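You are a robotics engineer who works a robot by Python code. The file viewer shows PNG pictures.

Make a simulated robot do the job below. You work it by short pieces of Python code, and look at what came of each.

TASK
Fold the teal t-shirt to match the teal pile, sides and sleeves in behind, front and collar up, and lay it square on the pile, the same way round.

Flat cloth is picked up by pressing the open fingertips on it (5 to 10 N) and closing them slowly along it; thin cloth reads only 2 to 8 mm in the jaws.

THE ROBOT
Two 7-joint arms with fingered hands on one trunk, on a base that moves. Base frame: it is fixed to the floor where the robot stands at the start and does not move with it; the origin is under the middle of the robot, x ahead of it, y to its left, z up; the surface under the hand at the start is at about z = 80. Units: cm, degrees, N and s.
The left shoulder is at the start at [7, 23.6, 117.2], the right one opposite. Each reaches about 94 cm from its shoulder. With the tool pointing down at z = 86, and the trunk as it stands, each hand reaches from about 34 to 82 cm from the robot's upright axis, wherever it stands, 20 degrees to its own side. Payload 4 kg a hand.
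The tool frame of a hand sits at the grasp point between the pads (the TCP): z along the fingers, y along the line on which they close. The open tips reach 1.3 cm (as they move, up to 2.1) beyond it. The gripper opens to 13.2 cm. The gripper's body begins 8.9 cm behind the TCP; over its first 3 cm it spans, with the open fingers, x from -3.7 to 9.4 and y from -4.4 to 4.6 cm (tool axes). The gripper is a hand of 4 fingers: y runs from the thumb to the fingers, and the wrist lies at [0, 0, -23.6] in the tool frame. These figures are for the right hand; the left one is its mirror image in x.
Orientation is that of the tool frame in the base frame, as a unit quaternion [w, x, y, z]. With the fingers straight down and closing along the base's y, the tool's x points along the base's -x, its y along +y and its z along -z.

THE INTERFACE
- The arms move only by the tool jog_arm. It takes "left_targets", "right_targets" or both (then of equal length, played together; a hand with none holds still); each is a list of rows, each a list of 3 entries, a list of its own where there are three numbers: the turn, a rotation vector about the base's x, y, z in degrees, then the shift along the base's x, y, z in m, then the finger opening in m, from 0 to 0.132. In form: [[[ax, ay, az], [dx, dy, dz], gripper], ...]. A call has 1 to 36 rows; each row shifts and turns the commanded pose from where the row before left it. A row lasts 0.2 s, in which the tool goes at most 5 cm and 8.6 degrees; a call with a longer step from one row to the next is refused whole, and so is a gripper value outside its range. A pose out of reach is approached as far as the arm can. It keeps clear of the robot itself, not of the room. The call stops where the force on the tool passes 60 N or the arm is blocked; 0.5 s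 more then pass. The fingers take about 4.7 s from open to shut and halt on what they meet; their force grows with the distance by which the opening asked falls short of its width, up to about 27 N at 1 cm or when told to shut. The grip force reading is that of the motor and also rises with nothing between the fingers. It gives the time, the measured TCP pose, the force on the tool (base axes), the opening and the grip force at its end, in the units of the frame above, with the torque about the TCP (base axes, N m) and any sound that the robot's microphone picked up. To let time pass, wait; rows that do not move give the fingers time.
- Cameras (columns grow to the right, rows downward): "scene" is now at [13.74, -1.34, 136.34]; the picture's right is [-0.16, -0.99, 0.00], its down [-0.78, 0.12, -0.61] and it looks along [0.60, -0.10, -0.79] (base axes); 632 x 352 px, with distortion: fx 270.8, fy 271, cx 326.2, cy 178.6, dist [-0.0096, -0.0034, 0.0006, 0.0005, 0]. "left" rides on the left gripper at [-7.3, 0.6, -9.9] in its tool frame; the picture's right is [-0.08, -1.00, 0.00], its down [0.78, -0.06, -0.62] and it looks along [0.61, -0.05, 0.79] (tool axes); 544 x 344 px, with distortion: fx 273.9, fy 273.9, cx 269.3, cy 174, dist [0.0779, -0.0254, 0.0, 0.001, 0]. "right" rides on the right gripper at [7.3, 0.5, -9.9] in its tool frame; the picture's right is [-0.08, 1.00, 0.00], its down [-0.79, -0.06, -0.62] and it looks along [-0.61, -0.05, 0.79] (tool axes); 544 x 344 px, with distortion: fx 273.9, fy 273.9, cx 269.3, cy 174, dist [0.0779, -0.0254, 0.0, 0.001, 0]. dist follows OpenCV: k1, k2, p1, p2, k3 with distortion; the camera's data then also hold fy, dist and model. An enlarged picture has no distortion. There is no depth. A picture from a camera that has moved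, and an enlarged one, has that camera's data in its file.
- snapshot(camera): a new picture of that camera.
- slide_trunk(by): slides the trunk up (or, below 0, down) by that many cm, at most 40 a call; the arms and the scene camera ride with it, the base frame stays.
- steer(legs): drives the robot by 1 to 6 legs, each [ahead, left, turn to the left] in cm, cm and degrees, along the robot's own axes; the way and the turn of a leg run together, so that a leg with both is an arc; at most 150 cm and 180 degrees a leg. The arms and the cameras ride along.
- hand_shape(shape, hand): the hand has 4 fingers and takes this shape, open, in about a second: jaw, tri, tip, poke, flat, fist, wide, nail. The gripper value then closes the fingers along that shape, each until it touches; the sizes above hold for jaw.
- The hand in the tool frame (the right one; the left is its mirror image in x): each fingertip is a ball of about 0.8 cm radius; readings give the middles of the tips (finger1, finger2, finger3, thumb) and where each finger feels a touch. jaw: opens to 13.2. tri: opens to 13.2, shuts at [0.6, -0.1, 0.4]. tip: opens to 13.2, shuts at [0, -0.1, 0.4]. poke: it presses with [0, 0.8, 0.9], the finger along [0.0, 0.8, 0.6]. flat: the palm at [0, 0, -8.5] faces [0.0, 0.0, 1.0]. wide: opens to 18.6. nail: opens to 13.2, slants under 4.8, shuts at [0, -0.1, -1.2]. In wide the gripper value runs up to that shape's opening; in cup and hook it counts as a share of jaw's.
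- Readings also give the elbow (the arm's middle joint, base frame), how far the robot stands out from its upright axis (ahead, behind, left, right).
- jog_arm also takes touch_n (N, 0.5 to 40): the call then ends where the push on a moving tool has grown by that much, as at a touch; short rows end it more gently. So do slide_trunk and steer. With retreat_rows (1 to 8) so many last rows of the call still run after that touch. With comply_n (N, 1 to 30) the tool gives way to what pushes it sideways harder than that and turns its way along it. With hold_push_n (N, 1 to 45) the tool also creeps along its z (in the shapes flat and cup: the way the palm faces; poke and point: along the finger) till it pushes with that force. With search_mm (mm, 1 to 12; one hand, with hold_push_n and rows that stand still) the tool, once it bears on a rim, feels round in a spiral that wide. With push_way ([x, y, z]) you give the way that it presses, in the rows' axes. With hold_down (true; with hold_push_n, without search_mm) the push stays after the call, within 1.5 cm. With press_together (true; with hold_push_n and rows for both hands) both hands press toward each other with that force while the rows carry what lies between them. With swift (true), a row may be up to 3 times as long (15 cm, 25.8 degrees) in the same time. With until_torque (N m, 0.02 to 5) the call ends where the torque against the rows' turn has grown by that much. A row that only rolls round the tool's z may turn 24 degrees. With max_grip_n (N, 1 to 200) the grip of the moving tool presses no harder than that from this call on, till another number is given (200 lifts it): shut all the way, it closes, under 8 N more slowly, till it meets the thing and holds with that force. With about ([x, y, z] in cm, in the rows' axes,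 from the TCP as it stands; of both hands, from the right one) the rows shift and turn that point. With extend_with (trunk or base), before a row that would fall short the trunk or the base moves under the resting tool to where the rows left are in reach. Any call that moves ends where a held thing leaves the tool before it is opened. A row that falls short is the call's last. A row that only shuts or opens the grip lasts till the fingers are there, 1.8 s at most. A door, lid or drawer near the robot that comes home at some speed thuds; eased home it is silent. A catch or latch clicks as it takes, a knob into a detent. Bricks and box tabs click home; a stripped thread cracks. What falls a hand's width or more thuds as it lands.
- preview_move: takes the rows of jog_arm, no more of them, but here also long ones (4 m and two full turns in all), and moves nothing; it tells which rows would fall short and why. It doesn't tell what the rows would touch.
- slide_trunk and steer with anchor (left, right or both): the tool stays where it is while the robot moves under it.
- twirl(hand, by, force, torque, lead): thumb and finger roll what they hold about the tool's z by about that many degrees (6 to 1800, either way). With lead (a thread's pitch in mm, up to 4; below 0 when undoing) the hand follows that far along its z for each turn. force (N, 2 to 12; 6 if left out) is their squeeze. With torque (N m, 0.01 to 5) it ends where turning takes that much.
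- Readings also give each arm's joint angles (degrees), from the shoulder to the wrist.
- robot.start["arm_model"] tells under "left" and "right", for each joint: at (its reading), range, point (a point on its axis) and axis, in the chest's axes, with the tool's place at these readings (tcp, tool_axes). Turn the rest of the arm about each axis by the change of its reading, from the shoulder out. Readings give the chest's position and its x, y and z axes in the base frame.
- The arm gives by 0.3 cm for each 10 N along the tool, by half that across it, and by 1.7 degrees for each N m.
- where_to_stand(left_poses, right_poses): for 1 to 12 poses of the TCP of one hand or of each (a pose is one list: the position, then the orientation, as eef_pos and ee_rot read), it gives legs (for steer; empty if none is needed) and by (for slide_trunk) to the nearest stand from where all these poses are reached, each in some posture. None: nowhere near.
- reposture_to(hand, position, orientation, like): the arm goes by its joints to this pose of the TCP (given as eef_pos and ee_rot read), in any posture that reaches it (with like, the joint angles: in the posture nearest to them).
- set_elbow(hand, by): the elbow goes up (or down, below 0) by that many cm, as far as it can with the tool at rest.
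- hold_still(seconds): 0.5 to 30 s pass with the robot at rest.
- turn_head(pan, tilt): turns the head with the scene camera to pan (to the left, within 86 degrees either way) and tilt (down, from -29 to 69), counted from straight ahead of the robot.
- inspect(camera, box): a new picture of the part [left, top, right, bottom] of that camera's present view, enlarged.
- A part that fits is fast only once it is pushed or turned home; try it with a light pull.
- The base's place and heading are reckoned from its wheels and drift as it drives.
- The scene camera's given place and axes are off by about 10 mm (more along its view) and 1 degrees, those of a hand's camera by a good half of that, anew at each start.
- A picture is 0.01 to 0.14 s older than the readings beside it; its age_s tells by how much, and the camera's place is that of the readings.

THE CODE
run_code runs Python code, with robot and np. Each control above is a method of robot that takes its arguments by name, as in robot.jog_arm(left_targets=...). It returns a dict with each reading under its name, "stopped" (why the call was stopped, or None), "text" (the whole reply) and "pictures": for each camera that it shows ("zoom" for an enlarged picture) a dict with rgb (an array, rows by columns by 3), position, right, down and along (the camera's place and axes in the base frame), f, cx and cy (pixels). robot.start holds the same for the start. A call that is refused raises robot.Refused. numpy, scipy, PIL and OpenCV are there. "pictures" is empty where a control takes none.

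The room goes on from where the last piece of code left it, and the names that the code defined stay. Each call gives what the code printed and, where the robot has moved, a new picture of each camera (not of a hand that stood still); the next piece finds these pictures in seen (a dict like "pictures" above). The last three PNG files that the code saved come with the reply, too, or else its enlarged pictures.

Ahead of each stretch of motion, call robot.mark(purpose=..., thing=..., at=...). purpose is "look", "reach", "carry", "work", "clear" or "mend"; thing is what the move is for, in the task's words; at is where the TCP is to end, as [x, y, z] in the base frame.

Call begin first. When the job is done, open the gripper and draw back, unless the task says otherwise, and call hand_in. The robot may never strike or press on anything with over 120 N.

Request:
begin()

```text
The code runs in /workdir/runs/start0.
clock: 0.0
left_eef_pos: [44.58, 19.27, 108.81]
left_ee_rot: [-0.001, -0.002, 1.0, 0.002]
left_force: [0.0, 0.0, 0.0]
left_moment: [0.0, 0.0, 0.0]
left_gripper_width: 13.19
left_finger_force: 0.1
left_shape: jaw
left_fingertips: [[-2.32, 7.39, 0.5], [-0.05, 7.39, 0.58], [2.33, 7.39, 0.55], [-0.02, -7.59, 0.41]]
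left_joint angles: [150.2, 34.1, -125.7, 116.5, -72.0, 43.5, -106.1]
left_elbow: [23.6, 40.89, 142.5]
right_eef_pos: [50.13, -25.46, 102.5]
right_ee_rot: [0.004, 0.003, 1.0, 0.002]
right_force: [0.0, 0.0, 0.0]
right_moment: [0.0, 0.0, 0.0]
right_gripper_width: 13.19
right_finger_force: 0.0
right_shape: jaw
right_fingertips: [[2.26, 7.5, 0.53], [0.02, 7.41, 0.46], [-2.31, 7.38, 0.48], [-0.04, -7.46, 0.37]]
right_joint angles: [140.5, 39.2, -130.6, 109.3, -72.8, 33.0, 61.7]
right_elbow: [26.7, -43.7, 137.81]
trunk travel left (down, up): [-65.1, 28.9]
robot x, y, heading: [0.32, -0.22, -0.1]
stands out: [55.0, 29.0, 49.0, 52.0]
chest position: [0.36, -0.02, 117.16]
chest axes: [[1.0, 0.0, -0.0031], [0.0, 1.0, 0.0002], [0.0031, -0.0002, 1.0]]
head pan, tilt: [-9.0, 52.2]
at 0 s; pictures: scene, right, left
```

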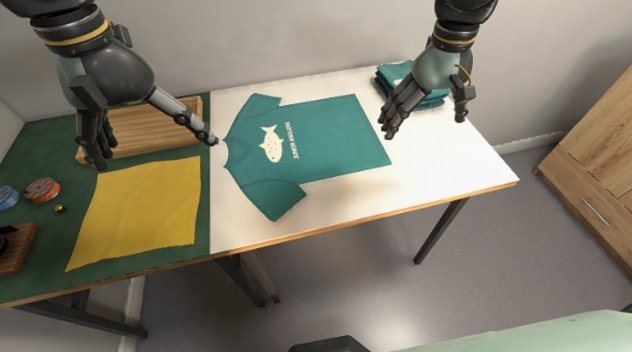

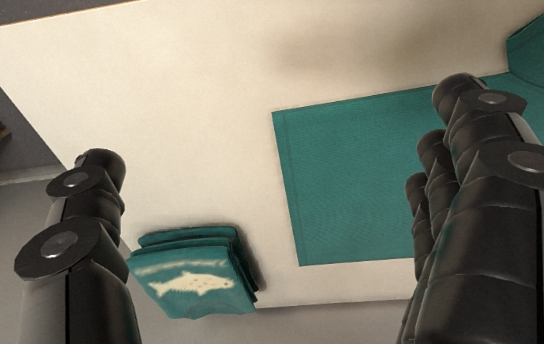

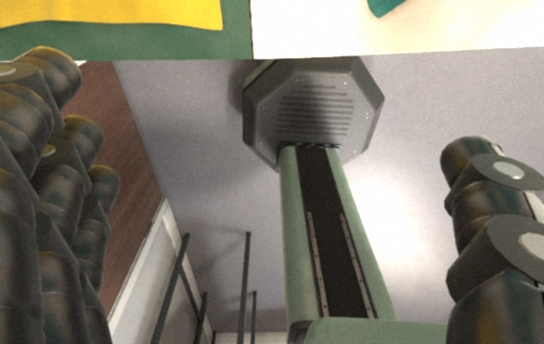

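```python
import numpy as np, cv2
from PIL import Image
print(robot.start.keys())
for k,v in robot.start['pictures'].items():
    print(k,{a:b for a,b in v.items() if a!='rgb'})
print(robot.start['arm_model'])
r=robot.inspect(camera='scene',box=[200,50,460,240])
print(r['text'])
z=r['pictures']['zoom']; print({a:b for a,b in z.items() if a!='rgb'}, z['rgb'].shape)
r2=robot.inspect(camera='right',box=[110,200,290,340])
r3=robot.inspect(camera='scene',box=[350,40,480,130])
```

```text
dict_keys(['stopped', 'text', 'clock', 'left_eef_pos', 'left_ee_rot', 'left_force', 'left_moment', 'left_gripper_width', 'left_finger_force', 'left_shape', 'left_fingertips', 'left_joint angles', 'left_elbow', 'right_eef_pos', 'right_ee_rot', 'right_force', 'right_moment', 'right_gripper_width', 'right_finger_force', 'right_shape', 'right_fingertips', 'right_joint angles', 'right_elbow', 'trunk travel left (down, up)', 'robot x, y, heading', 'stands out', 'chest position', 'chest axes', 'head pan, tilt', 'pictures', 'arm_model'])
scene {'position': array([ 13.74,  -1.34, 136.34]), 'right': array([-1.565e-01, -9.877e-01,  3.000e-04]), 'down': array([-0.7826,  0.1238, -0.6101]), 'along': array([ 0.6025, -0.0957, -0.7923]), 'f': 270.8, 'cx': 326.2, 'cy': 178.6, 'fy': 271.0, 'dist': array([-0.0096, -0.0034,  0.0006,  0.0005,  0.    ]), 'model': 'radial', 'age_s': 0.102}
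right {'position': array([ 42.79, -24.87, 112.29]), 'right': array([0.0808, 0.9967, 0.0042]), 'down': array([ 0.7806, -0.0659,  0.6216]), 'along': array([ 0.6198, -0.0469, -0.7833]), 'f': 273.9, 'cx': 269.3, 'cy': 174.0, 'fy': 273.9, 'dist': array([ 0.0779, -0.0254,  0.    ,  0.001 ,  0.    ]), 'model': 'radial', 'age_s': 0.105}
left {'position': array([ 51.94,  19.76, 118.61]), 'right': array([ 0.0826, -0.9966, -0.0038]), 'down': array([-0.7835, -0.0673,  0.6178]), 'along': array([-0.6159, -0.0481, -0.7863]), 'f': 273.9, 'cx': 269.3, 'cy': 174.0, 'fy': 273.9, 'dist': array([ 0.0779, -0.0254,  0.    ,  0.001 ,  0.    ]), 'model': 'radial', 'age_s': 0.077}
{'left': {'at': [150.19, 34.09, -125.71, 116.47, -72.0, 43.5, -106.13], 'range': [[-66.0, 170.0], [-23.0, 147.0], [-147.0, 147.0], [2.0, 144.0], [-84.0, 84.0], [-115.0, 115.0], [-172.0, 172.0]], 'point': [[6.63, 16.25, 0.05], [6.63, 23.57, 0.04], [10.9, 29.42, 7.54], [23.15, 40.94, 25.38], [38.58, 17.71, 21.25], [43.79, 19.25, 15.59], [43.82, 19.27, 10.09]], 'axis': [[0.0, -1.0, 0.0002], [-0.8693, 0.0001, 0.4944], [-0.4094, -0.5606, -0.7198], [0.5441, 0.4833, -0.6859], [-0.693, -0.2021, -0.6921], [-0.2818, 0.9595, 0.002], [-0.0044, -0.0034, 1.0]], 'slides': [False, False, False, False, False, False, False], 'tcp': [43.9, 19.33, -8.05], 'tool_axes': [[-1.0, -0.0043, -0.0044], [-0.0043, 1.0, 0.0034], [0.0044, 0.0034, -1.0]]}, 'right': {'at': [140.52, 39.19, -130.62, 109.27, -72.85, 33.0, 61.75], 'range': [[-66.0, 170.0], [-23.0, 147.0], [-147.0, 147.0], [2.0, 144.0], [-84.0, 84.0], [-115.0, 115.0], [-172.0, 172.0]], 'point': [[6.63, -16.2, 0.05], [6.63, -23.53, 0.05], [11.75, -30.11, 6.3], [26.22, -43.63, 20.76], [45.33, -23.49, 15.86], [49.17, -25.51, 9.32], [49.24, -25.49, 3.82]], 'axis': [[0.0, -1.0, 0.0002], [0.7739,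 -0.0001, -0.6333], [0.4909, -0.6318, 0.5999], [-0.3268, 0.5047, 0.799], [0.7299, -0.4022, 0.5527], [0.4772, 0.8787, 0.0092], [0.0129, 0.0035, -0.9999]], 'slides': [False, False, False, False, False, False, False], 'tcp': [49.48, -25.42, -14.32], 'tool_axes': [[-0.9999, 0.0044, -0.0129], [0.0044, 1.0, 0.0035], [0.0129, 0.0035, -0.9999]]}}
1.84 times; it has an f, cx and cy of its own
{'position': array([ 13.74,  -1.34, 136.34]), 'right': array([-1.565e-01, -9.877e-01,  3.000e-04]), 'down': array([-0.7826,  0.1238, -0.6101]), 'along': array([ 0.6025, -0.0957, -0.7923]), 'f': 498.3, 'cx': 309.0, 'cy': 237.8, 'age_s': 0.102} (351, 632, 3)
at 0 s; pictures: 002_zoom.png, 003_zoom.png, 004_zoom.png
```

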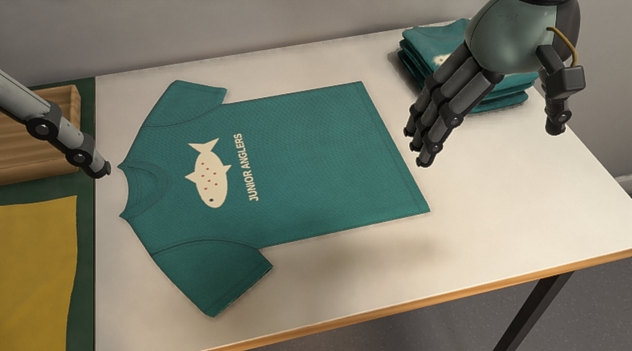

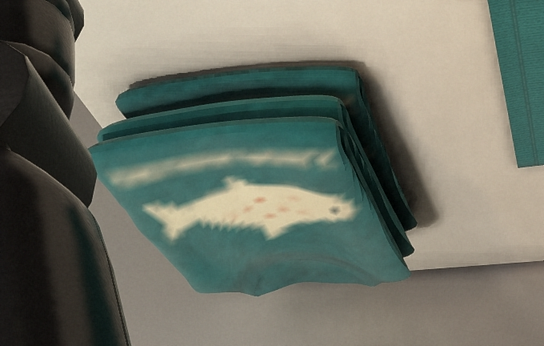

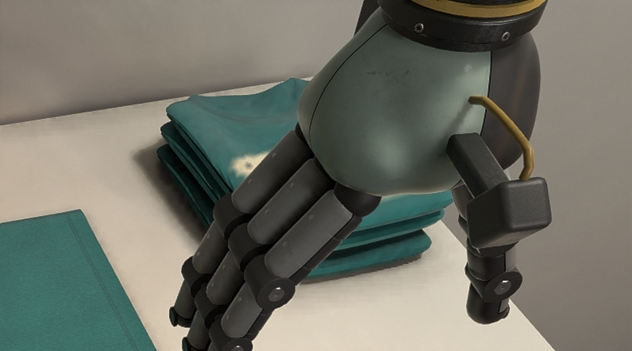

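```python
def camK(c):
    K=np.array([[c['f'],0,c['cx']],[0,c.get('fy',c['f']),c['cy']],[0,0,1.]])
    d=np.array(c.get('dist',np.zeros(5)),float)
    R=np.array([c['right'],c['down'],c['along']],float)
    return K,d,R
def ray(c,u,v):
    K,d,R=camK(c)
    p=cv2.undistortPoints(np.array([[[u,v]]],float),K,d)[0,0]
    w=R.T@np.array([p[0],p[1],1.]); return w/np.linalg.norm(w)
def px2w(c,u,v,z=80.):
    w=ray(c,u,v); o=np.array(c['position']); return o+w*(z-o[2])/w[2]
def w2px(c,P):
    K,d,R=camK(c); P=np.atleast_2d(P).astype(float)
    q=(P-np.array(c['position']))@R.T
    x=q[:,0]/q[:,2]; y=q[:,1]/q[:,2]; r2=x*x+y*y
    k=1+d[0]*r2+d[1]*r2*r2+d[4]*r2**3
    xd=x*k+2*d[2]*x*y+d[3]*(r2+2*x*x); yd=y*k+d[2]*(r2+2*y*y)+2*d[3]*x*y
    uv=np.stack([K[0,0]*xd+K[0,2],K[1,1]*yd+K[1,2]],1)
    uv[(q[:,2]<=0)|(r2>3)]=-100
    return uv
def tri(obs):
    A=np.zeros((3,3));b=np.zeros(3)
    for c,u,v in obs:
        w=ray(c,u,v);M=np.eye(3)-np.outer(w,w);A+=M;b+=M@np.array(c['position'])
    P=np.linalg.solve(A,b)
    e=[np.linalg.norm(np.cross(P-np.array(c['position']),ray(c,u,v))) for c,u,v in obs]
    return P,e
def ortho(c,xr=(25,95),yr=(-70,30),z=80.,s=10,grid=5,name=None):
    H=int((xr[1]-xr[0])*s);W=int((yr[1]-yr[0])*s)
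    X=xr[1]-np.arange(H)/s;Y=yr[1]-np.arange(W)/s
    XX,YY=np.meshgrid(X,Y,indexing='ij')
    uv=w2px(c,np.stack([XX.ravel(),YY.ravel(),np.full(XX.size,z)],1)).astype(np.float32)
    im=cv2.remap(np.ascontiguousarray(c['rgb']),uv[:,0].reshape(H,W),uv[:,1].reshape(H,W),cv2.INTER_CUBIC)
    if grid:
        ov=im.copy()
        for x in range(int(np.ceil(xr[0]/grid))*grid,int(xr[1])+1,grid):
            r=int(round((xr[1]-x)*s));cv2.line(ov,(0,r),(W,r),(255,0,0),1)
        for y in range(int(np.ceil(yr[0]/grid))*grid,int(yr[1])+1,grid):
            q=int(round((yr[1]-y)*s));cv2.line(ov,(q,0),(q,H),(255,0,0),1)
        im=cv2.addWeighted(im,.75,ov,.25,0)
        for x in range(int(np.ceil(xr[0]/grid))*grid,int(xr[1])+1,grid):
            r=int(round((xr[1]-x)*s));cv2.putText(im,str(x),(2,r-2),0,.4,(255,0,0),1)
        for y in range(int(np.ceil(yr[0]/grid))*grid,int(yr[1])+1,grid):
            q=int(round((yr[1]-y)*s));cv2.putText(im,str(y),(q+2,12),0,.4,(255,0,0),1)
    if name: Image.fromarray(im).save(name)
    return im
S0=robot.start['pictures']
zs=z
ortho(S0['scene'],name='o_scene.png');ortho(S0['right'],name='o_right.png')
ortho(zs,xr=(30,90),yr=(-45,25),s=14,name='o_zoom.png')
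print(tri([(zs,360,81),(S0['right'],299,266)]))
print(tri([(zs,430,211),(S0['right'],272,112)]))
print(tri([(zs,258,249),(S0['right'],510,72)]))
```

```text
(array([ 89.65344633, -22.83418725,  81.76107971]), [np.float64(0.11879776567629154), np.float64(0.1187977656763)])
(array([ 57.1433515 , -25.67896689,  82.19336138]), [np.float64(0.1487676764985036), np.float64(0.14876767649850778)])
(array([54.78302488, -0.64712071, 81.9824601 ]), [np.float64(0.4380235335142682), np.float64(0.43802353351429874)])
at 0 s; pictures: o_scene.png, o_right.png, o_zoom.png
```

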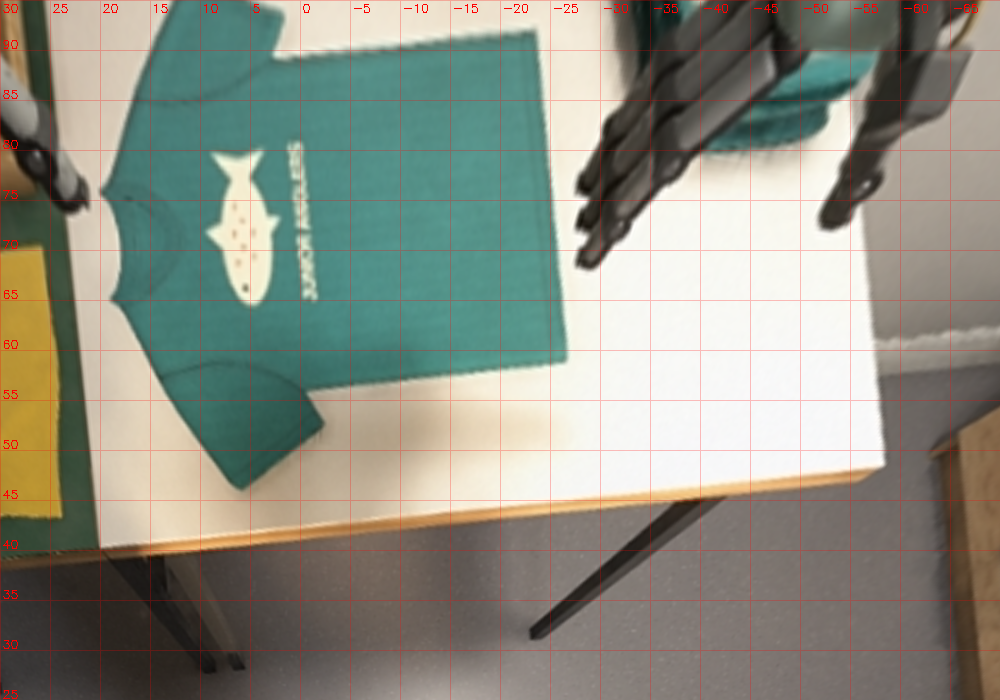

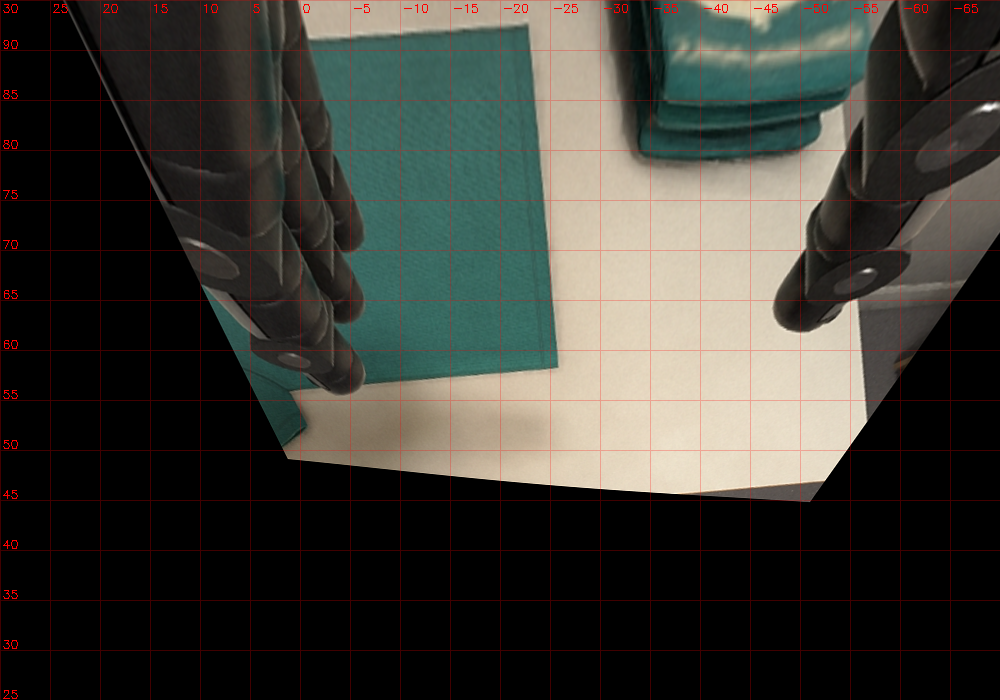

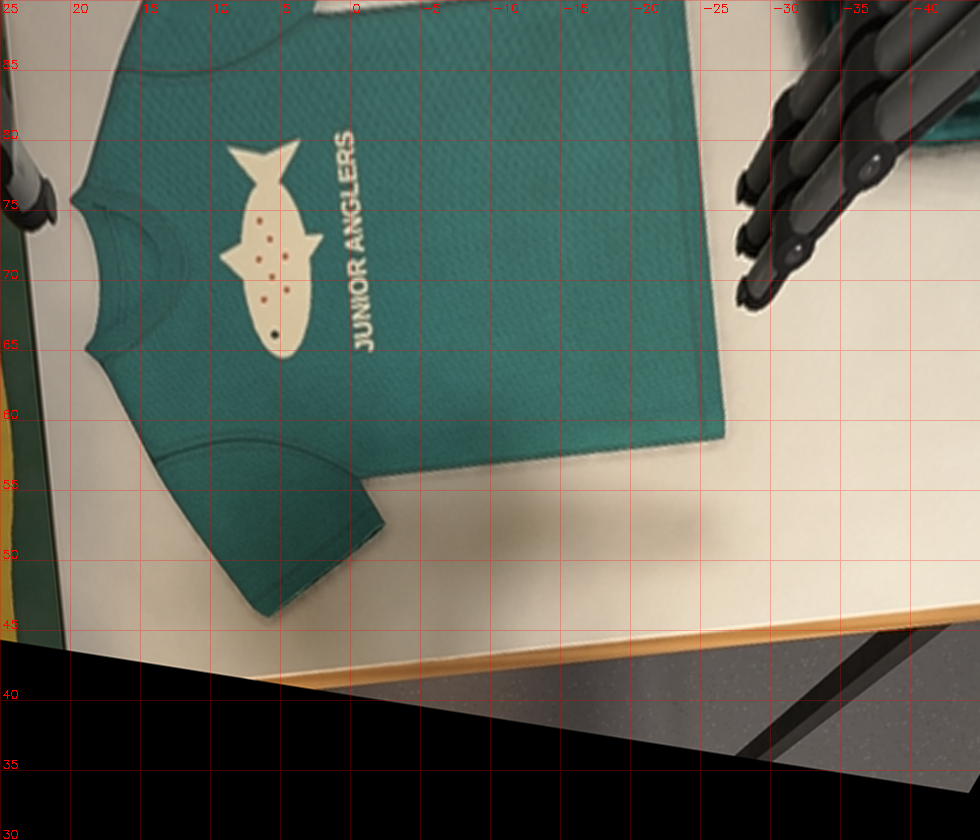

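```python
ortho(S0['scene'],xr=(35,115),yr=(-65,35),z=80.5,name='o_scene.png')
zr=r2['pictures']['zoom']; zp=r3['pictures']['zoom']
ortho(zr,xr=(70,110),yr=(-65,-20),z=86,s=20,name='o_pile.png')
print(tri([(zp,167,108),(zr,411,276)]))
print(tri([(zp,157,149),(zr,416,226)]))
print(tri([(zp,81,210),(zr,518,167)]))
print(tri([(zp,430,240),(zr,117,100)]))
print(tri([(zp,245,163),(zr,335,210)]))
ortho(zp,xr=(70,110),yr=(-65,-20),z=86,s=20,name='o_pile2.png')
```

```text
(array([ 94.92328328, -31.40461464,  87.33868319]), [np.float64(0.021288862677879283), np.float64(0.02128886267787998)])
(array([ 95.187249  , -31.16880197,  83.25704651]), [np.float64(0.008048952028973995), np.float64(0.008048952028950446)])
(array([ 88.78999146, -22.83081408,  82.3663402 ]), [np.float64(0.14843577377599934), np.float64(0.14843577377598846)])
(array([ 70.2002882 , -43.65322368,  89.89390701]), [np.float64(0.3086515032828524), np.float64(0.3086515032828801)])
(array([ 86.65839615, -35.83256801,  86.65750219]), [np.float64(0.09832021118840772), np.float64(0.09832021118841769)])
at 0 s; pictures: o_scene.png, o_pile.png, o_pile2.png
```

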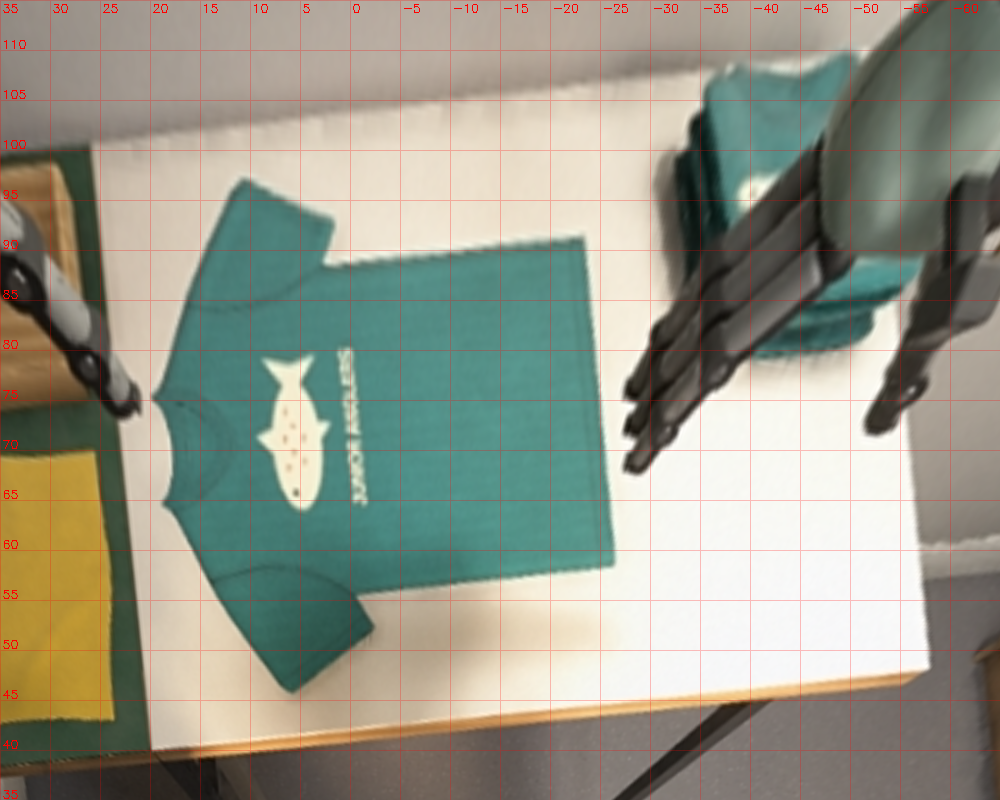

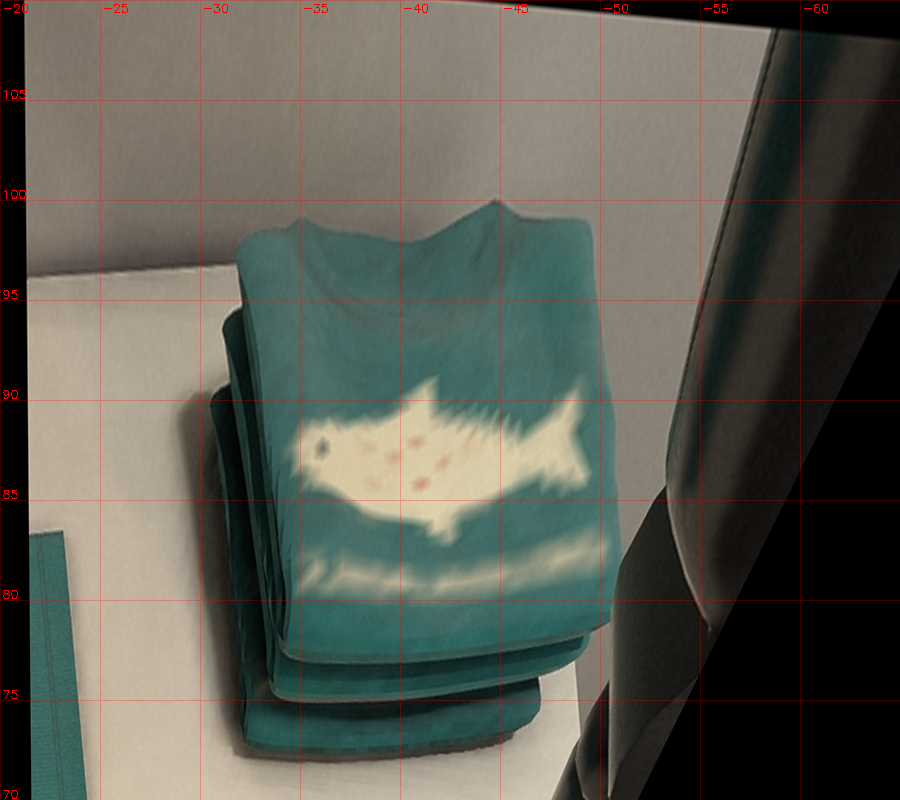

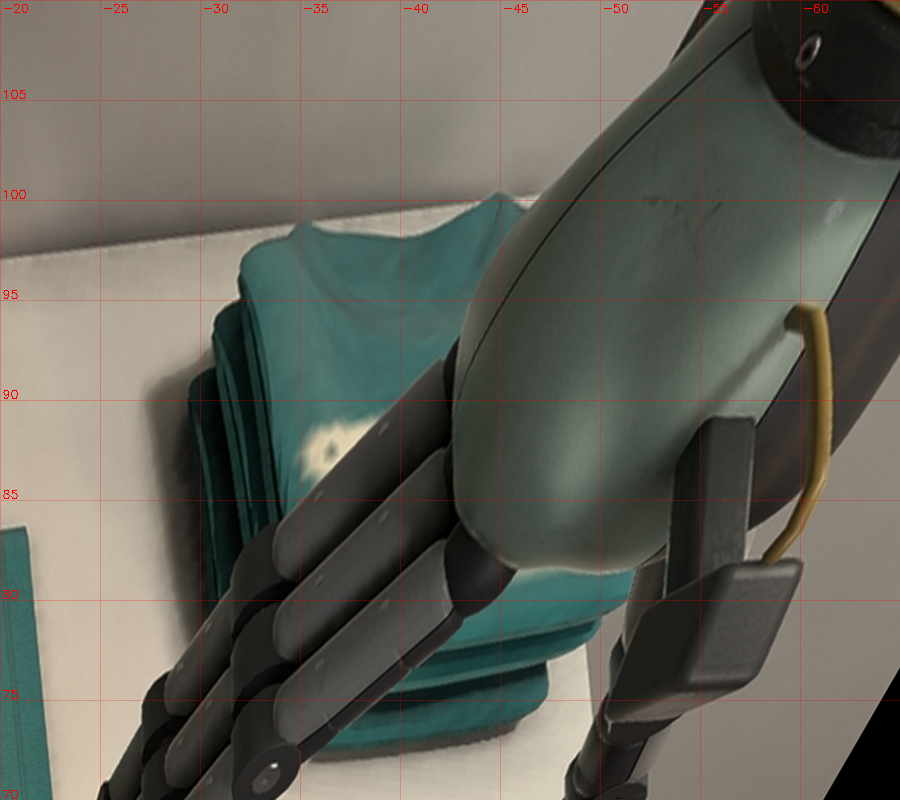

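```python
a=robot.inspect(camera='scene',box=[205,125,305,185])
b=robot.inspect(camera='scene',box=[235,170,335,230])
c=robot.inspect(camera='right',box=[240,95,340,160])
```

```text
at 0 s; pictures: 005_zoom.png, 006_zoom.png, 007_zoom.png
```

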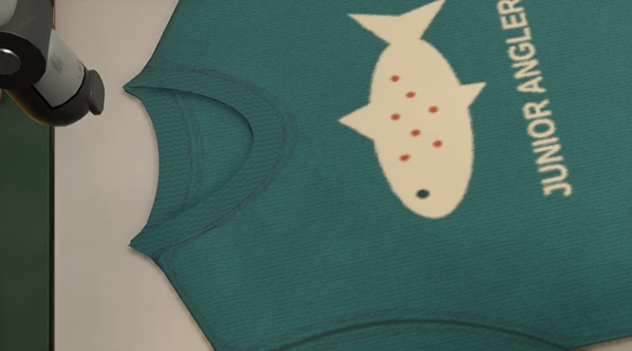

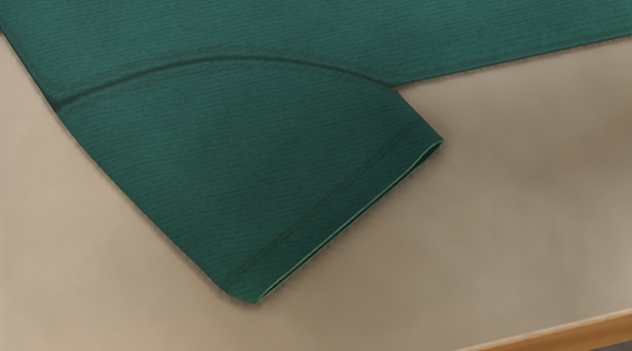

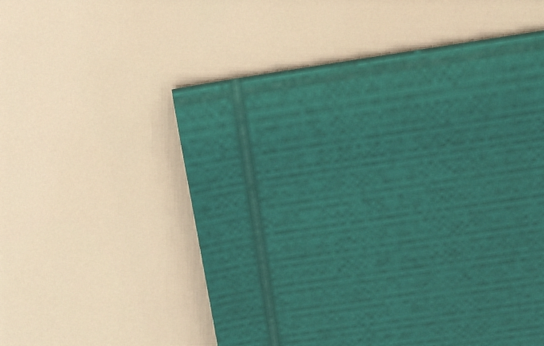

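```python
from scipy.spatial.transform import Rotation as Rot, Slerp
kp=dict(neckF=(118,166),neckN=(119,215),slF=(176,80),cufF=(227,90),pitF=(224,104),hemF=(360,81),hemN=(430,211),pitN=(258,249),cufN=(273,267),slN=(214,318))
for zz in (80.3,81.5):
    W={k:px2w(zs,*v,zz) for k,v in kp.items()}
    nc=(W['neckF']+W['neckN'])/2; hc=(W['hemF']+W['hemN'])/2
    v=(nc-hc);L=np.linalg.norm(v);v/=L;u=np.array([v[1],-v[0],0])
    print(zz,'L',L,'ang',np.degrees(np.arctan2(u[1],u[0])),hc,nc)
    for k in W: print('  ',k,W[k].round(1),np.round([(W[k]-hc)@u,(W[k]-hc)@v],1))
for zz in (80.3,81.5):
    print([px2w(S0['right'],*p,zz).round(1) for p in [(272,112),(299,266),(510,72),(506,40)]])
# where the known fingertips fall in the scene picture
def q2R(q): return Rot.from_quat([q[1],q[2],q[3],q[0]])
def R2q(R):
    q=R.as_quat(); return [q[3],q[0],q[1],q[2]]
def tips(r,h): return np.array(r[h+'_eef_pos'])+q2R(r[h+'_ee_rot']).apply(np.array(r[h+'_fingertips']))
im=np.array(zs['rgb']).copy()
for h in('left','right'):
    for p in w2px(zs,tips(robot.start,h)): cv2.circle(im,(int(round(p[0])),int(round(p[1]))),3,(255,0,0),1)
Image.fromarray(im).resize((1264,702),Image.BICUBIC).save('tips.png')
```

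```text
80.3 L 44.52314052675489 ang 6.235371798750535 [ 74.99157283 -24.96999931  80.3       ] [70.15577747 19.2897468  80.3       ]
   neckF [75.4 19.7 80.3] [ 5.3 44.4]
   neckN [64.9 18.8 80.3] [-5.3 44.6]
   slF [97.2 10.7 80.3] [25.9 33. ]
   cufF [92.6  1.4 80.3] [20.4 24.3]
   pitF [88.6  2.2 80.3] [16.5 25.5]
   hemF [ 91.5 -23.3  80.3] [16.6 -0.2]
   hemN [ 58.5 -26.6  80.3] [-16.6   0.2]
   pitN [55.5 -0.8 80.3] [-16.7  26.2]
   cufN [52.2 -2.5 80.3] [-20.2  24.8]
   slN [45.6  5.7 80.3] [-25.9  33.7]
81.5 L 43.56975421997213 ang 6.235371798750522 [ 73.67997598 -24.46400361  81.5       ] [68.94773085 18.84799633 81.5       ]
   neckF [74.1 19.3 81.5] [ 5.2 43.5]
   neckN [63.8 18.4 81.5] [-5.2 43.7]
   slF [95.4 10.4 81.5] [25.4 32.3]
   cufF [90.9  1.4 81.5] [19.9 23.8]
   pitF [87.   2.1 81.5] [16.1 25. ]
   hemF [ 89.8 -22.9  81.5] [16.2 -0.2]
   hemN [ 57.5 -26.1  81.5] [-16.2   0.2]
   pitN [54.6 -0.8 81.5] [-16.4  25.6]
   cufN [51.4 -2.5 81.5] [-19.8  24.3]
   slN [44.9  5.6 81.5] [-25.3  33. ]
[array([ 58.2, -25.6,  80.3]), array([ 92.1, -22.8,  80.3]), array([55.9,  1.1, 80.3]), array([52.4, -0.9, 80.3])]
[array([ 57.6, -25.6,  81.5]), array([ 90.3, -22.8,  81.5]), array([55.4,  0.1, 81.5]), array([52.1, -1.8, 81.5])]
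at 0 s; pictures: tips.png
```

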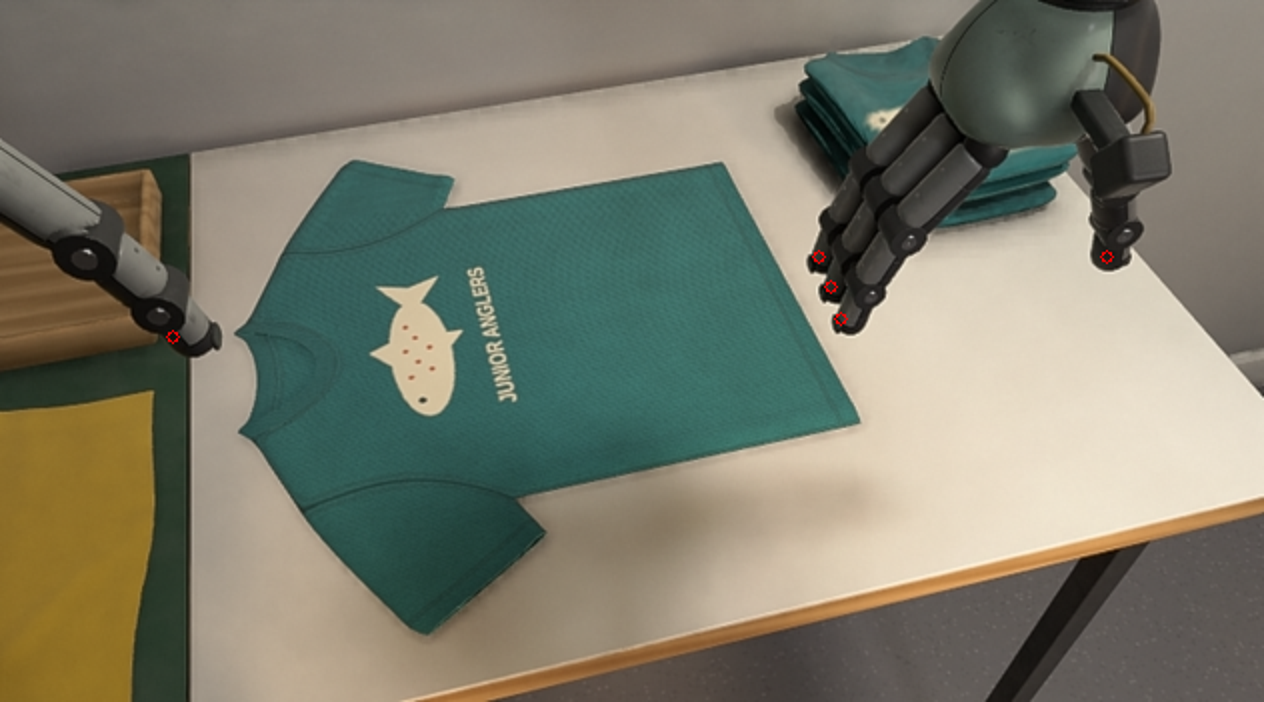

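```python
ST={'r':robot.start}
TA=np.radians(6.2); U=np.array([np.cos(TA),np.sin(TA),0]); V=np.array([-np.sin(TA),np.cos(TA),0]); Z=np.array([0,0,1.])
def ori(ydir,zdir=(0,0,-1)):
    z=np.array(zdir,float);z/=np.linalg.norm(z);y=np.array(ydir,float);y-=z*(y@z);y/=np.linalg.norm(y)
    return Rot.from_matrix(np.stack([np.cross(y,z),y,z],1))
def pose(h): r=ST['r']; return np.array(r[h+'_eef_pos'],float),q2R(r[h+'_ee_rot'])
def rows_from(h,samples):
    p,R=pose(h);out=[]
    for P,Q,g in samples:
        out.append([list(map(float,np.degrees((Q*R.inv()).as_rotvec()))),list(map(float,(np.array(P)-p)/100)),float(g)/100]);p,R=np.array(P),Q
    return out
def ease(t): return 0.5*t+0.5*(3*t*t-2*t**3)
def seg(a,b,n,g,e=True,arc=0):
    sl=Slerp([0,1],Rot.concatenate([a[1],b[1]]));o=[]
    for i in range(1,n+1):
        t=ease(i/n) if e else i/n
        gg=g if np.isscalar(g) else g[0]+(g[1]-g[0])*i/n
        o.append((np.array(a[0])*(1-t)+np.array(b[0])*t+Z*arc*np.sin(np.pi*t),sl(min(t,1)),gg))
    return o
def show(r):
    print('stopped',r['stopped'],'t',r['clock'])
    for h in('left','right'):
        if h+'_eef_pos' in r: print(h,r[h+'_eef_pos'],'F',r[h+'_force'],'w',r[h+'_gripper_width'],'gf',r[h+'_finger_force'],'J',r[h+'_joint angles'],'tips',r[h+'_fingertips'])
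def upd(r):
    d=dict(ST['r']);d.update(r);ST['r']=d;return r
def kw(L,R):
    k={}
    if L is not None:k['left_targets']=rows_from('left',L)
    if R is not None:k['right_targets']=rows_from('right',R)
    return k
def go(L=None,R=None,**o):
    r=upd(robot.jog_arm(**kw(L,R),**o));show(r);return r
def pv(L=None,R=None):
    r=robot.preview_move(**kw(L,R));print(r['text']);return r
hc=np.array([75,-24,0.])
def sp(u,v,z): return hc+u*U+v*V+z*Z
Rd=ori(-U)
PL=sp(-8.3,39,86.5);PR=sp(-8.3,3.2,86.5)
L=seg(pose('left'),(PL,Rd),17,4.5);R_=seg(pose('right'),(PR,Rd),17,4.5)
pv(L,R_)
def tilt(a): return Rot.from_rotvec(-V*np.radians(a))*Rd
print(tilt(45).apply([0,0,1]))
for a in (0,30,60,80):
    print(a)
    pv([(PL,Rd,4.5),(sp(-10,39,105),tilt(a/2),4.5),(sp(-12,39,127),tilt(a),4.5),(sp(6,39,99),tilt(a),4.5)],[(PR,Rd,4.5),(sp(-10,3.2,105),tilt(a/2),4.5),(sp(-12,3.2,127),tilt(a),4.5),(sp(6,3.2,99),tilt(a),4.5)])
```

```text
every row is in reach
left fingertips at the last pose, as now bent (base frame): [[54.8, 15.4, 86.1], [55.1, 13.1, 86.1], [55.3, 10.8, 86.1], [70.0, 14.7, 86.2]]
right fingertips at the last pose, as now bent (base frame): [[59.2, -24.8, 86.1], [59.0, -22.5, 86.1], [58.7, -20.2, 86.1], [73.8, -20.9, 86.2]]
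[ 0.70297089  0.07636708 -0.70710678]
0
left hand would fall short: row 3, 4 (row 3: joint 3, 5 at its end (1 is at the shoulder); short by 7.7 cm and 0.0 degrees; another posture of the arm reaches the last pose; with extend_with the robot looks for a place from which the rows are in reach)
right hand would fall short: row 3, 4 (row 3: joint 3, 5 at its end (1 is at the shoulder); short by 13.2 cm and 0.0 degrees; no clear posture reaches the last pose from here; it does with the base 10.0 cm ahead and 0.0 to the left; it does with the tool turned by [3.0, -30.0, 0.0] degrees about the base axes; with extend_with the robot looks for a place from which the rows are in reach)
left fingertips at the last pose, as now bent (base frame): [[69.0, 16.9, 98.6], [69.3, 14.7, 98.6], [69.5, 12.4, 98.6], [84.2, 16.3, 98.7]]
right fingertips at the last pose, as now bent (base frame): [[73.4, -23.3, 98.6], [73.1, -21.0, 98.6], [72.9, -18.7, 98.6], [87.9, -19.3, 98.7]]
30
every row is in reach
left fingertips at the last pose, as now bent (base frame): [[70.3, 17.1, 94.9], [70.5, 14.8, 94.9], [70.8, 12.5, 94.9], [83.4, 16.2, 102.5]]
right fingertips at the last pose, as now bent (base frame): [[74.6, -23.1, 95.0], [74.4, -20.8, 94.9], [74.1, -18.6, 94.9], [87.1, -19.4, 102.5]]
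60
every row is in reach
left fingertips at the last pose, as now bent (base frame): [[73.1, 17.4, 92.4], [73.4, 15.1, 92.4], [73.6, 12.8, 92.4], [80.7, 15.9, 105.5]]
right fingertips at the last pose, as now bent (base frame): [[77.5, -22.8, 92.4], [77.2, -20.5, 92.4], [77.0, -18.2, 92.4], [84.6, -19.7, 105.4]]
80
every row is in reach
left fingertips at the last pose, as now bent (base frame): [[75.6, 17.7, 91.7], [75.8, 15.4, 91.7], [76.1, 13.1, 91.7], [78.3, 15.6, 106.5]]
right fingertips at the last pose, as now bent (base frame): [[79.9, -22.5, 91.7], [79.7, -20.3, 91.7], [79.5, -18.0, 91.7], [82.2, -20.0, 106.4]]
at 0 s; pictures: scene
```

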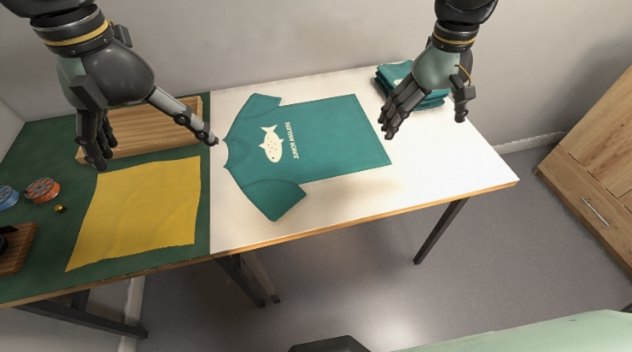

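```python
robot.mark(purpose='reach',thing='teal t-shirt (near fold line, shoulder and hem)',at=list(map(float,sp(-8.3,3.2,82))))
r=go(L,R_)
print(r['text'])
P1=r['pictures']
ortho(P1['left'],xr=(40,100),yr=(-30,30),z=80.4,s=14,name='oL.png')
ortho(P1['right'],xr=(40,100),yr=(-35,25),z=80.4,s=14,name='oR.png')
```

```text
stopped None t 4.7
left [62.38, 13.93, 86.58] F [0.4, -0.5, 0.1] w 4.59 gf 0.1 J [109.2, 16.0, -124.3, 76.4, -66.0, 24.3, -23.6] tips [[-2.28, 2.99, 0.51], [0.01, 2.97, 0.48], [2.34, 3.05, 0.52], [-0.01, -3.25, 0.3]]
right [66.34, -21.66, 86.61] F [0.1, -0.1, 0.2] w 4.56 gf 0.0 J [107.3, 18.8, -127.3, 64.8, -67.8, 27.8, -50.2] tips [[2.25, 2.9, 0.44], [-0.05, 3.05, 0.46], [-2.27, 3.04, 0.48], [-0.01, -3.17, 0.21]]
clock: 4.7
left_eef_pos: [62.38, 13.93, 86.58]
left_ee_rot: [0.0, 0.745, -0.667, -0.001]
left_force: [0.4, -0.5, 0.1]
left_moment: [0.08, 0.07, 0.0]
left_gripper_width: 4.59
left_finger_force: 0.1
left_shape: jaw
left_fingertips: [[-2.28, 2.99, 0.51], [0.01, 2.97, 0.48], [2.34, 3.05, 0.52], [-0.01, -3.25, 0.3]]
left_joint angles: [109.2, 16.0, -124.3, 76.4, -66.0, 24.3, -23.6]
left_elbow: [39.8, 30.71, 126.81]
right_eef_pos: [66.34, -21.66, 86.61]
right_ee_rot: [0.002, 0.746, -0.666, -0.001]
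right_force: [0.1, -0.1, 0.2]
right_moment: [0.02, 0.02, 0.0]
right_gripper_width: 4.56
right_finger_force: 0.0
right_shape: jaw
right_fingertips: [[2.25, 2.9, 0.44], [-0.05, 3.05, 0.46], [-2.27, 3.04, 0.48], [-0.01, -3.17, 0.21]]
right_joint angles: [107.3, 18.8, -127.3, 64.8, -67.8, 27.8, -50.2]
right_elbow: [39.7, -32.4, 125.42]
left joints allow a turn about the tool's z of: [160.0, -200.0]
right joints allow a turn about the tool's z of: [230.0, -130.0]
trunk travel left (down, up): [-65.1, 28.9]
robot x, y, heading: [0.32, -0.22, -0.1]
stands out: [73.0, 29.0, 39.0, 41.0]
chest position: [0.54, -0.01, 117.21]
chest axes: [[1.0, 0.0, -0.0045], [0.0, 1.0, 0.0002], [0.0045, -0.0002, 1.0]]
head pan, tilt: [-9.0, 52.2]
Traceback (most recent call last):
  File "code7", line 6, in <module>
    ortho(P1['left'],xr=(40,100),yr=(-30,30),z=80.4,s=14,name='oL.png')
          ~~^^^^^^^^
KeyError: 'left'
at 5 s; pictures: scene, right, left
```

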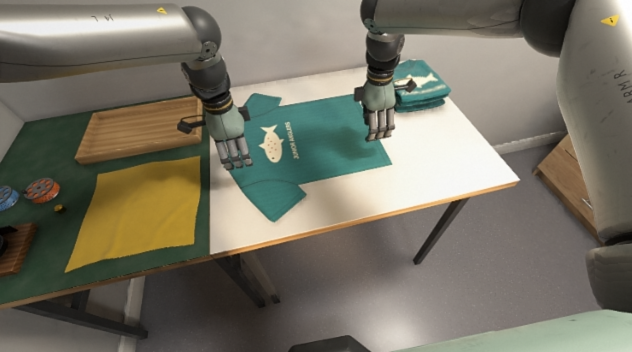

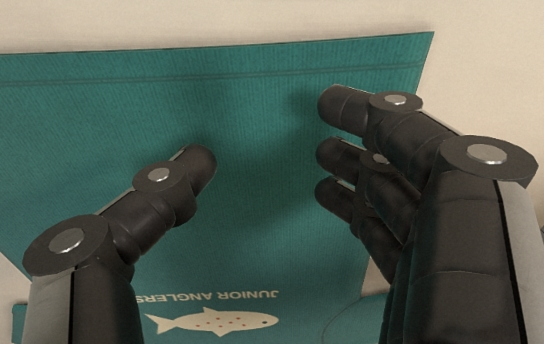

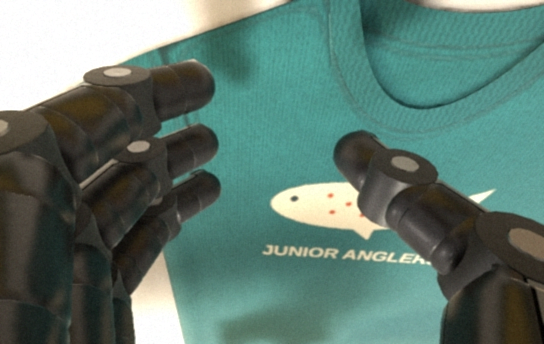

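```python
P1=dict(seen)
print(tri([(P1['right'],433,32),(S0['right'],272,112)]))
print(tri([(P1['right'],265,321),(P1['left'],294,199)]))
print(tri([(P1['right'],265,321),(P1['left'],294,199),(a['pictures']['zoom'] if isinstance(a,dict) else zs,)+((423,194) if isinstance(a,dict) else (211.5,200))]))
def mk(im,xr,yr,s,pts,col=(255,255,0)):
    for p in pts: cv2.circle(im,(int(round((yr[1]-p[1])*s)),int(round((xr[1]-p[0])*s))),int(.8*s),col,1)
    return im
i1=mk(ortho(P1['left'],xr=(50,85),yr=(-5,25),z=80.4,s=20),(50,85),(-5,25),20,tips(ST['r'],'left'))
i2=mk(ortho(P1['right'],xr=(50,85),yr=(-30,0),z=80.4,s=20),(50,85),(-30,0),20,tips(ST['r'],'right'))
Image.fromarray(np.hstack([i1,i2])).save('oLR.png')
zp2=robot.inspect(camera='scene',box=[370,50,475,120])['pictures']['zoom']
Image.fromarray(zp2['rgb']).save('pile.png')
ortho(zp2,xr=(70,110),yr=(-65,-20),z=86,s=20,name='o_pile2.png')
```

```text
(array([ 58.09065342, -25.81927337,  80.42049629]), [np.float64(0.1839748994445876), np.float64(0.18397489944458878)])
(array([65.85291767,  6.64231405, 80.33649333]), [np.float64(0.06796559438215591), np.float64(0.06796559438218978)])
(array([65.91945479,  5.86090919, 80.21083819]), [np.float64(0.4514316409131185), np.float64(0.5009907308955261), np.float64(0.5641516764461401)])
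at 5 s; pictures: oLR.png, pile.png, o_pile2.png
```

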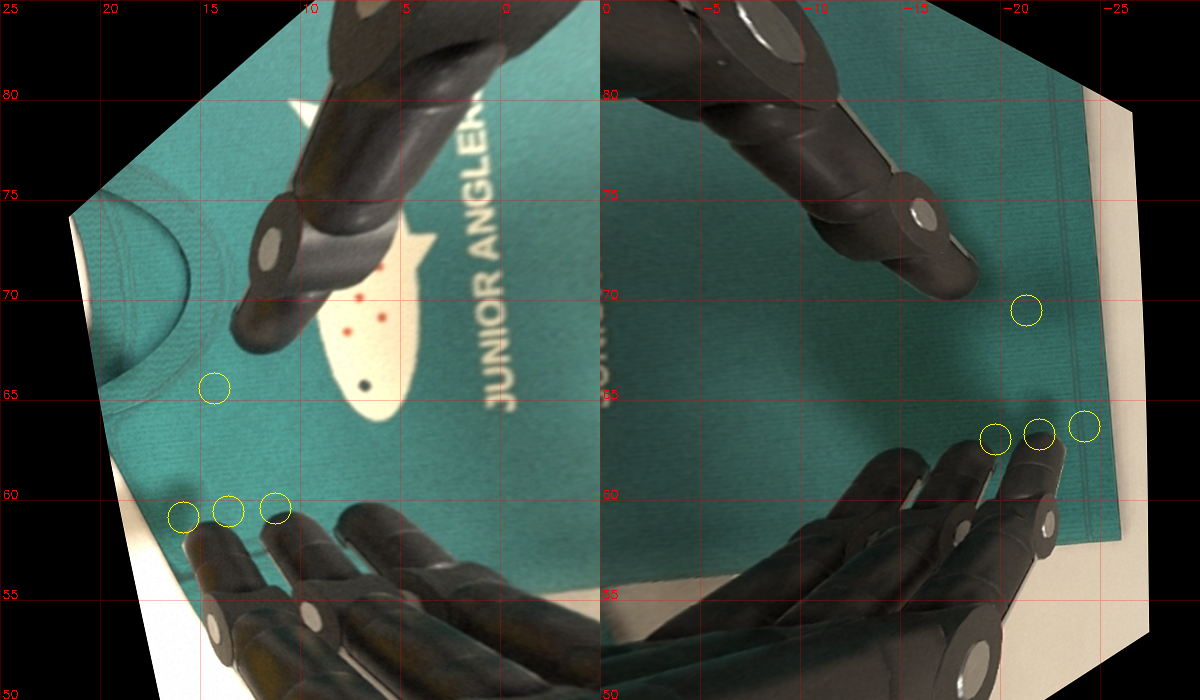

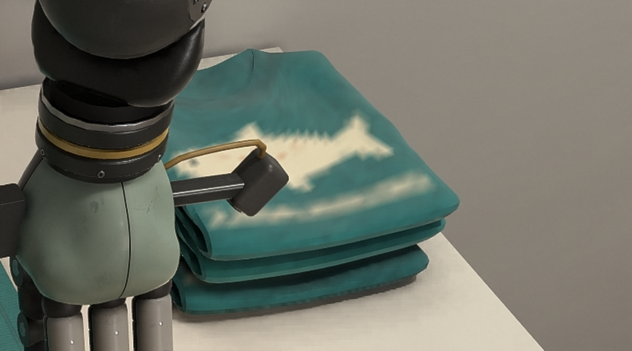

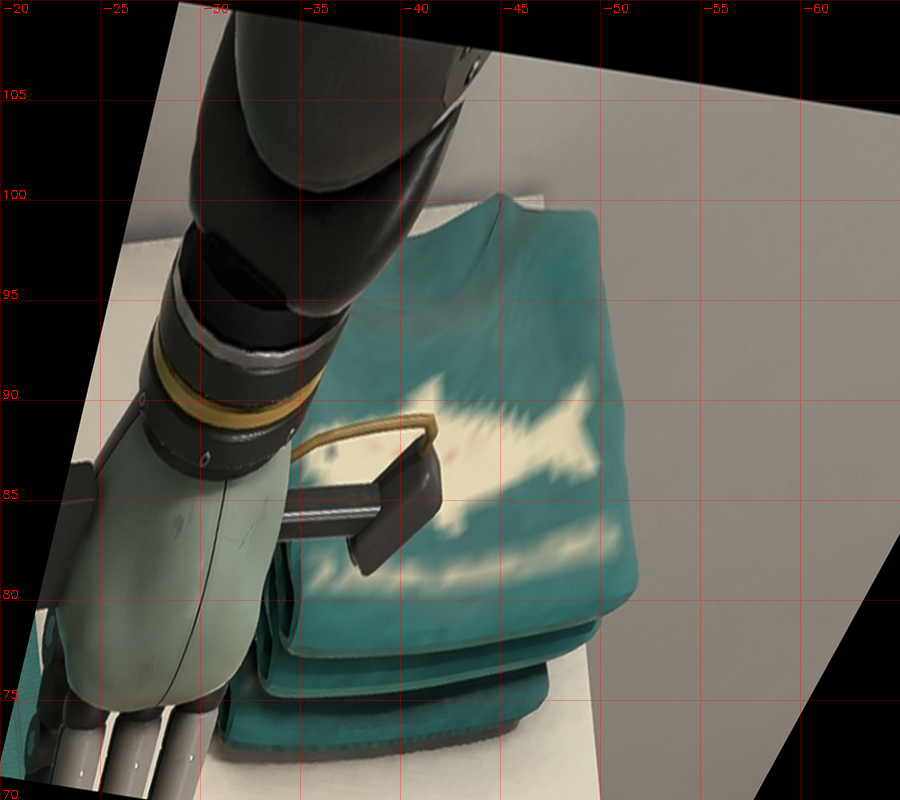

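```python
Rp=tilt(-2)
gL=np.array([62.2,14.6,82.0]);gR=np.array([65.75,-22.2,82.0])
L=seg(pose('left'),(gL,Rp),4,4.5);R_=seg(pose('right'),(gR,Rp),4,4.5)
r=go(L,R_)
still=lambda g,n:[[[0,0,0],[0,0,0],g/100]]*n
r=upd(robot.jog_arm(left_targets=still(4.5,7),right_targets=still(4.5,7),hold_push_n=8));show(r);print(r['text'])
```

```text
stopped None t 6.0
left [62.24, 14.59, 81.99] F [0.1, -0.6, 0.1] w 4.59 gf 0.1 J [104.3, 15.3, -125.9, 73.1, -63.8, 23.7, -25.8] tips [[-2.28, 2.99, 0.51], [0.01, 2.97, 0.48], [2.34, 3.05, 0.52], [-0.01, -3.25, 0.3]]
right [65.76, -22.23, 81.95] F [0.0, 0.0, 0.4] w 4.56 gf 0.1 J [102.6, 19.1, -127.6, 63.5, -65.2, 26.0, -50.0] tips [[2.25, 2.9, 0.44], [-0.05, 3.05, 0.46], [-2.27, 3.04, 0.48], [-0.01, -3.17, 0.21]]
stopped None t 7.5
left [62.25, 14.6, 81.6] F [1.1, 0.0, 8.5] w 4.56 gf 0.0 J [103.8, 15.5, -125.8, 73.2, -63.1, 22.6, -25.5] tips [[-2.28, 2.99, 0.51], [-0.01, 3.07, 0.52], [2.26, 3.09, 0.57], [-0.01, -3.25, 0.3]]
right [65.72, -22.19, 81.73] F [-0.2, -1.0, 8.5] w 4.49 gf 0.0 J [102.0, 18.9, -127.6, 62.9, -64.9, 25.9, -50.0] tips [[2.29, 3.13, 0.56], [-0.05, 3.05, 0.46], [-2.27, 3.04, 0.48], [-0.01, -3.17, 0.21]]
clock: 7.5
left_eef_pos: [62.25, 14.6, 81.6]
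left_ee_rot: [0.008, 0.743, -0.67, -0.008]
left_force: [1.1, 0.0, 8.5]
left_mean force: [0.93, -0.28, 5.73]
left_moment: [0.13, -0.2, 0.02]
left_gripper_width: 4.56
left_finger_force: 0.0
left_shape: jaw
left_fingertips: [[-2.28, 2.99, 0.51], [-0.01, 3.07, 0.52], [2.26, 3.09, 0.57], [-0.01, -3.25, 0.3]]
left_joint angles: [103.8, 15.5, -125.8, 73.2, -63.1, 22.6, -25.5]
left_elbow: [40.59, 30.41, 123.62]
right_eef_pos: [65.72, -22.19, 81.73]
right_ee_rot: [0.006, 0.741, -0.671, -0.009]
right_force: [-0.2, -1.0, 8.5]
right_mean force: [0.19, -0.83, 6.34]
right_moment: [0.0, -0.26, -0.02]
right_gripper_width: 4.49
right_finger_force: 0.0
right_shape: jaw
right_fingertips: [[2.29, 3.13, 0.56], [-0.05, 3.05, 0.46], [-2.27, 3.04, 0.48], [-0.01, -3.17, 0.21]]
right_joint angles: [102.0, 18.9, -127.6, 62.9, -64.9, 25.9, -50.0]
right_elbow: [40.29, -32.49, 122.38]
left joints allow a turn about the tool's z of: [160.0, -210.0]
right joints allow a turn about the tool's z of: [230.0, -130.0]
trunk travel left (down, up): [-65.1, 28.9]
robot x, y, heading: [0.32, -0.22, -0.1]
stands out: [73.0, 29.0, 39.0, 41.0]
chest position: [0.34, 0.0, 117.21]
chest axes: [[1.0, 0.0, -0.0028], [0.0, 1.0, 0.0002], [0.0028, -0.0002, 1.0]]
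head pan, tilt: [-9.0, 52.2]
at 8 s; pictures: scene, right, left
```

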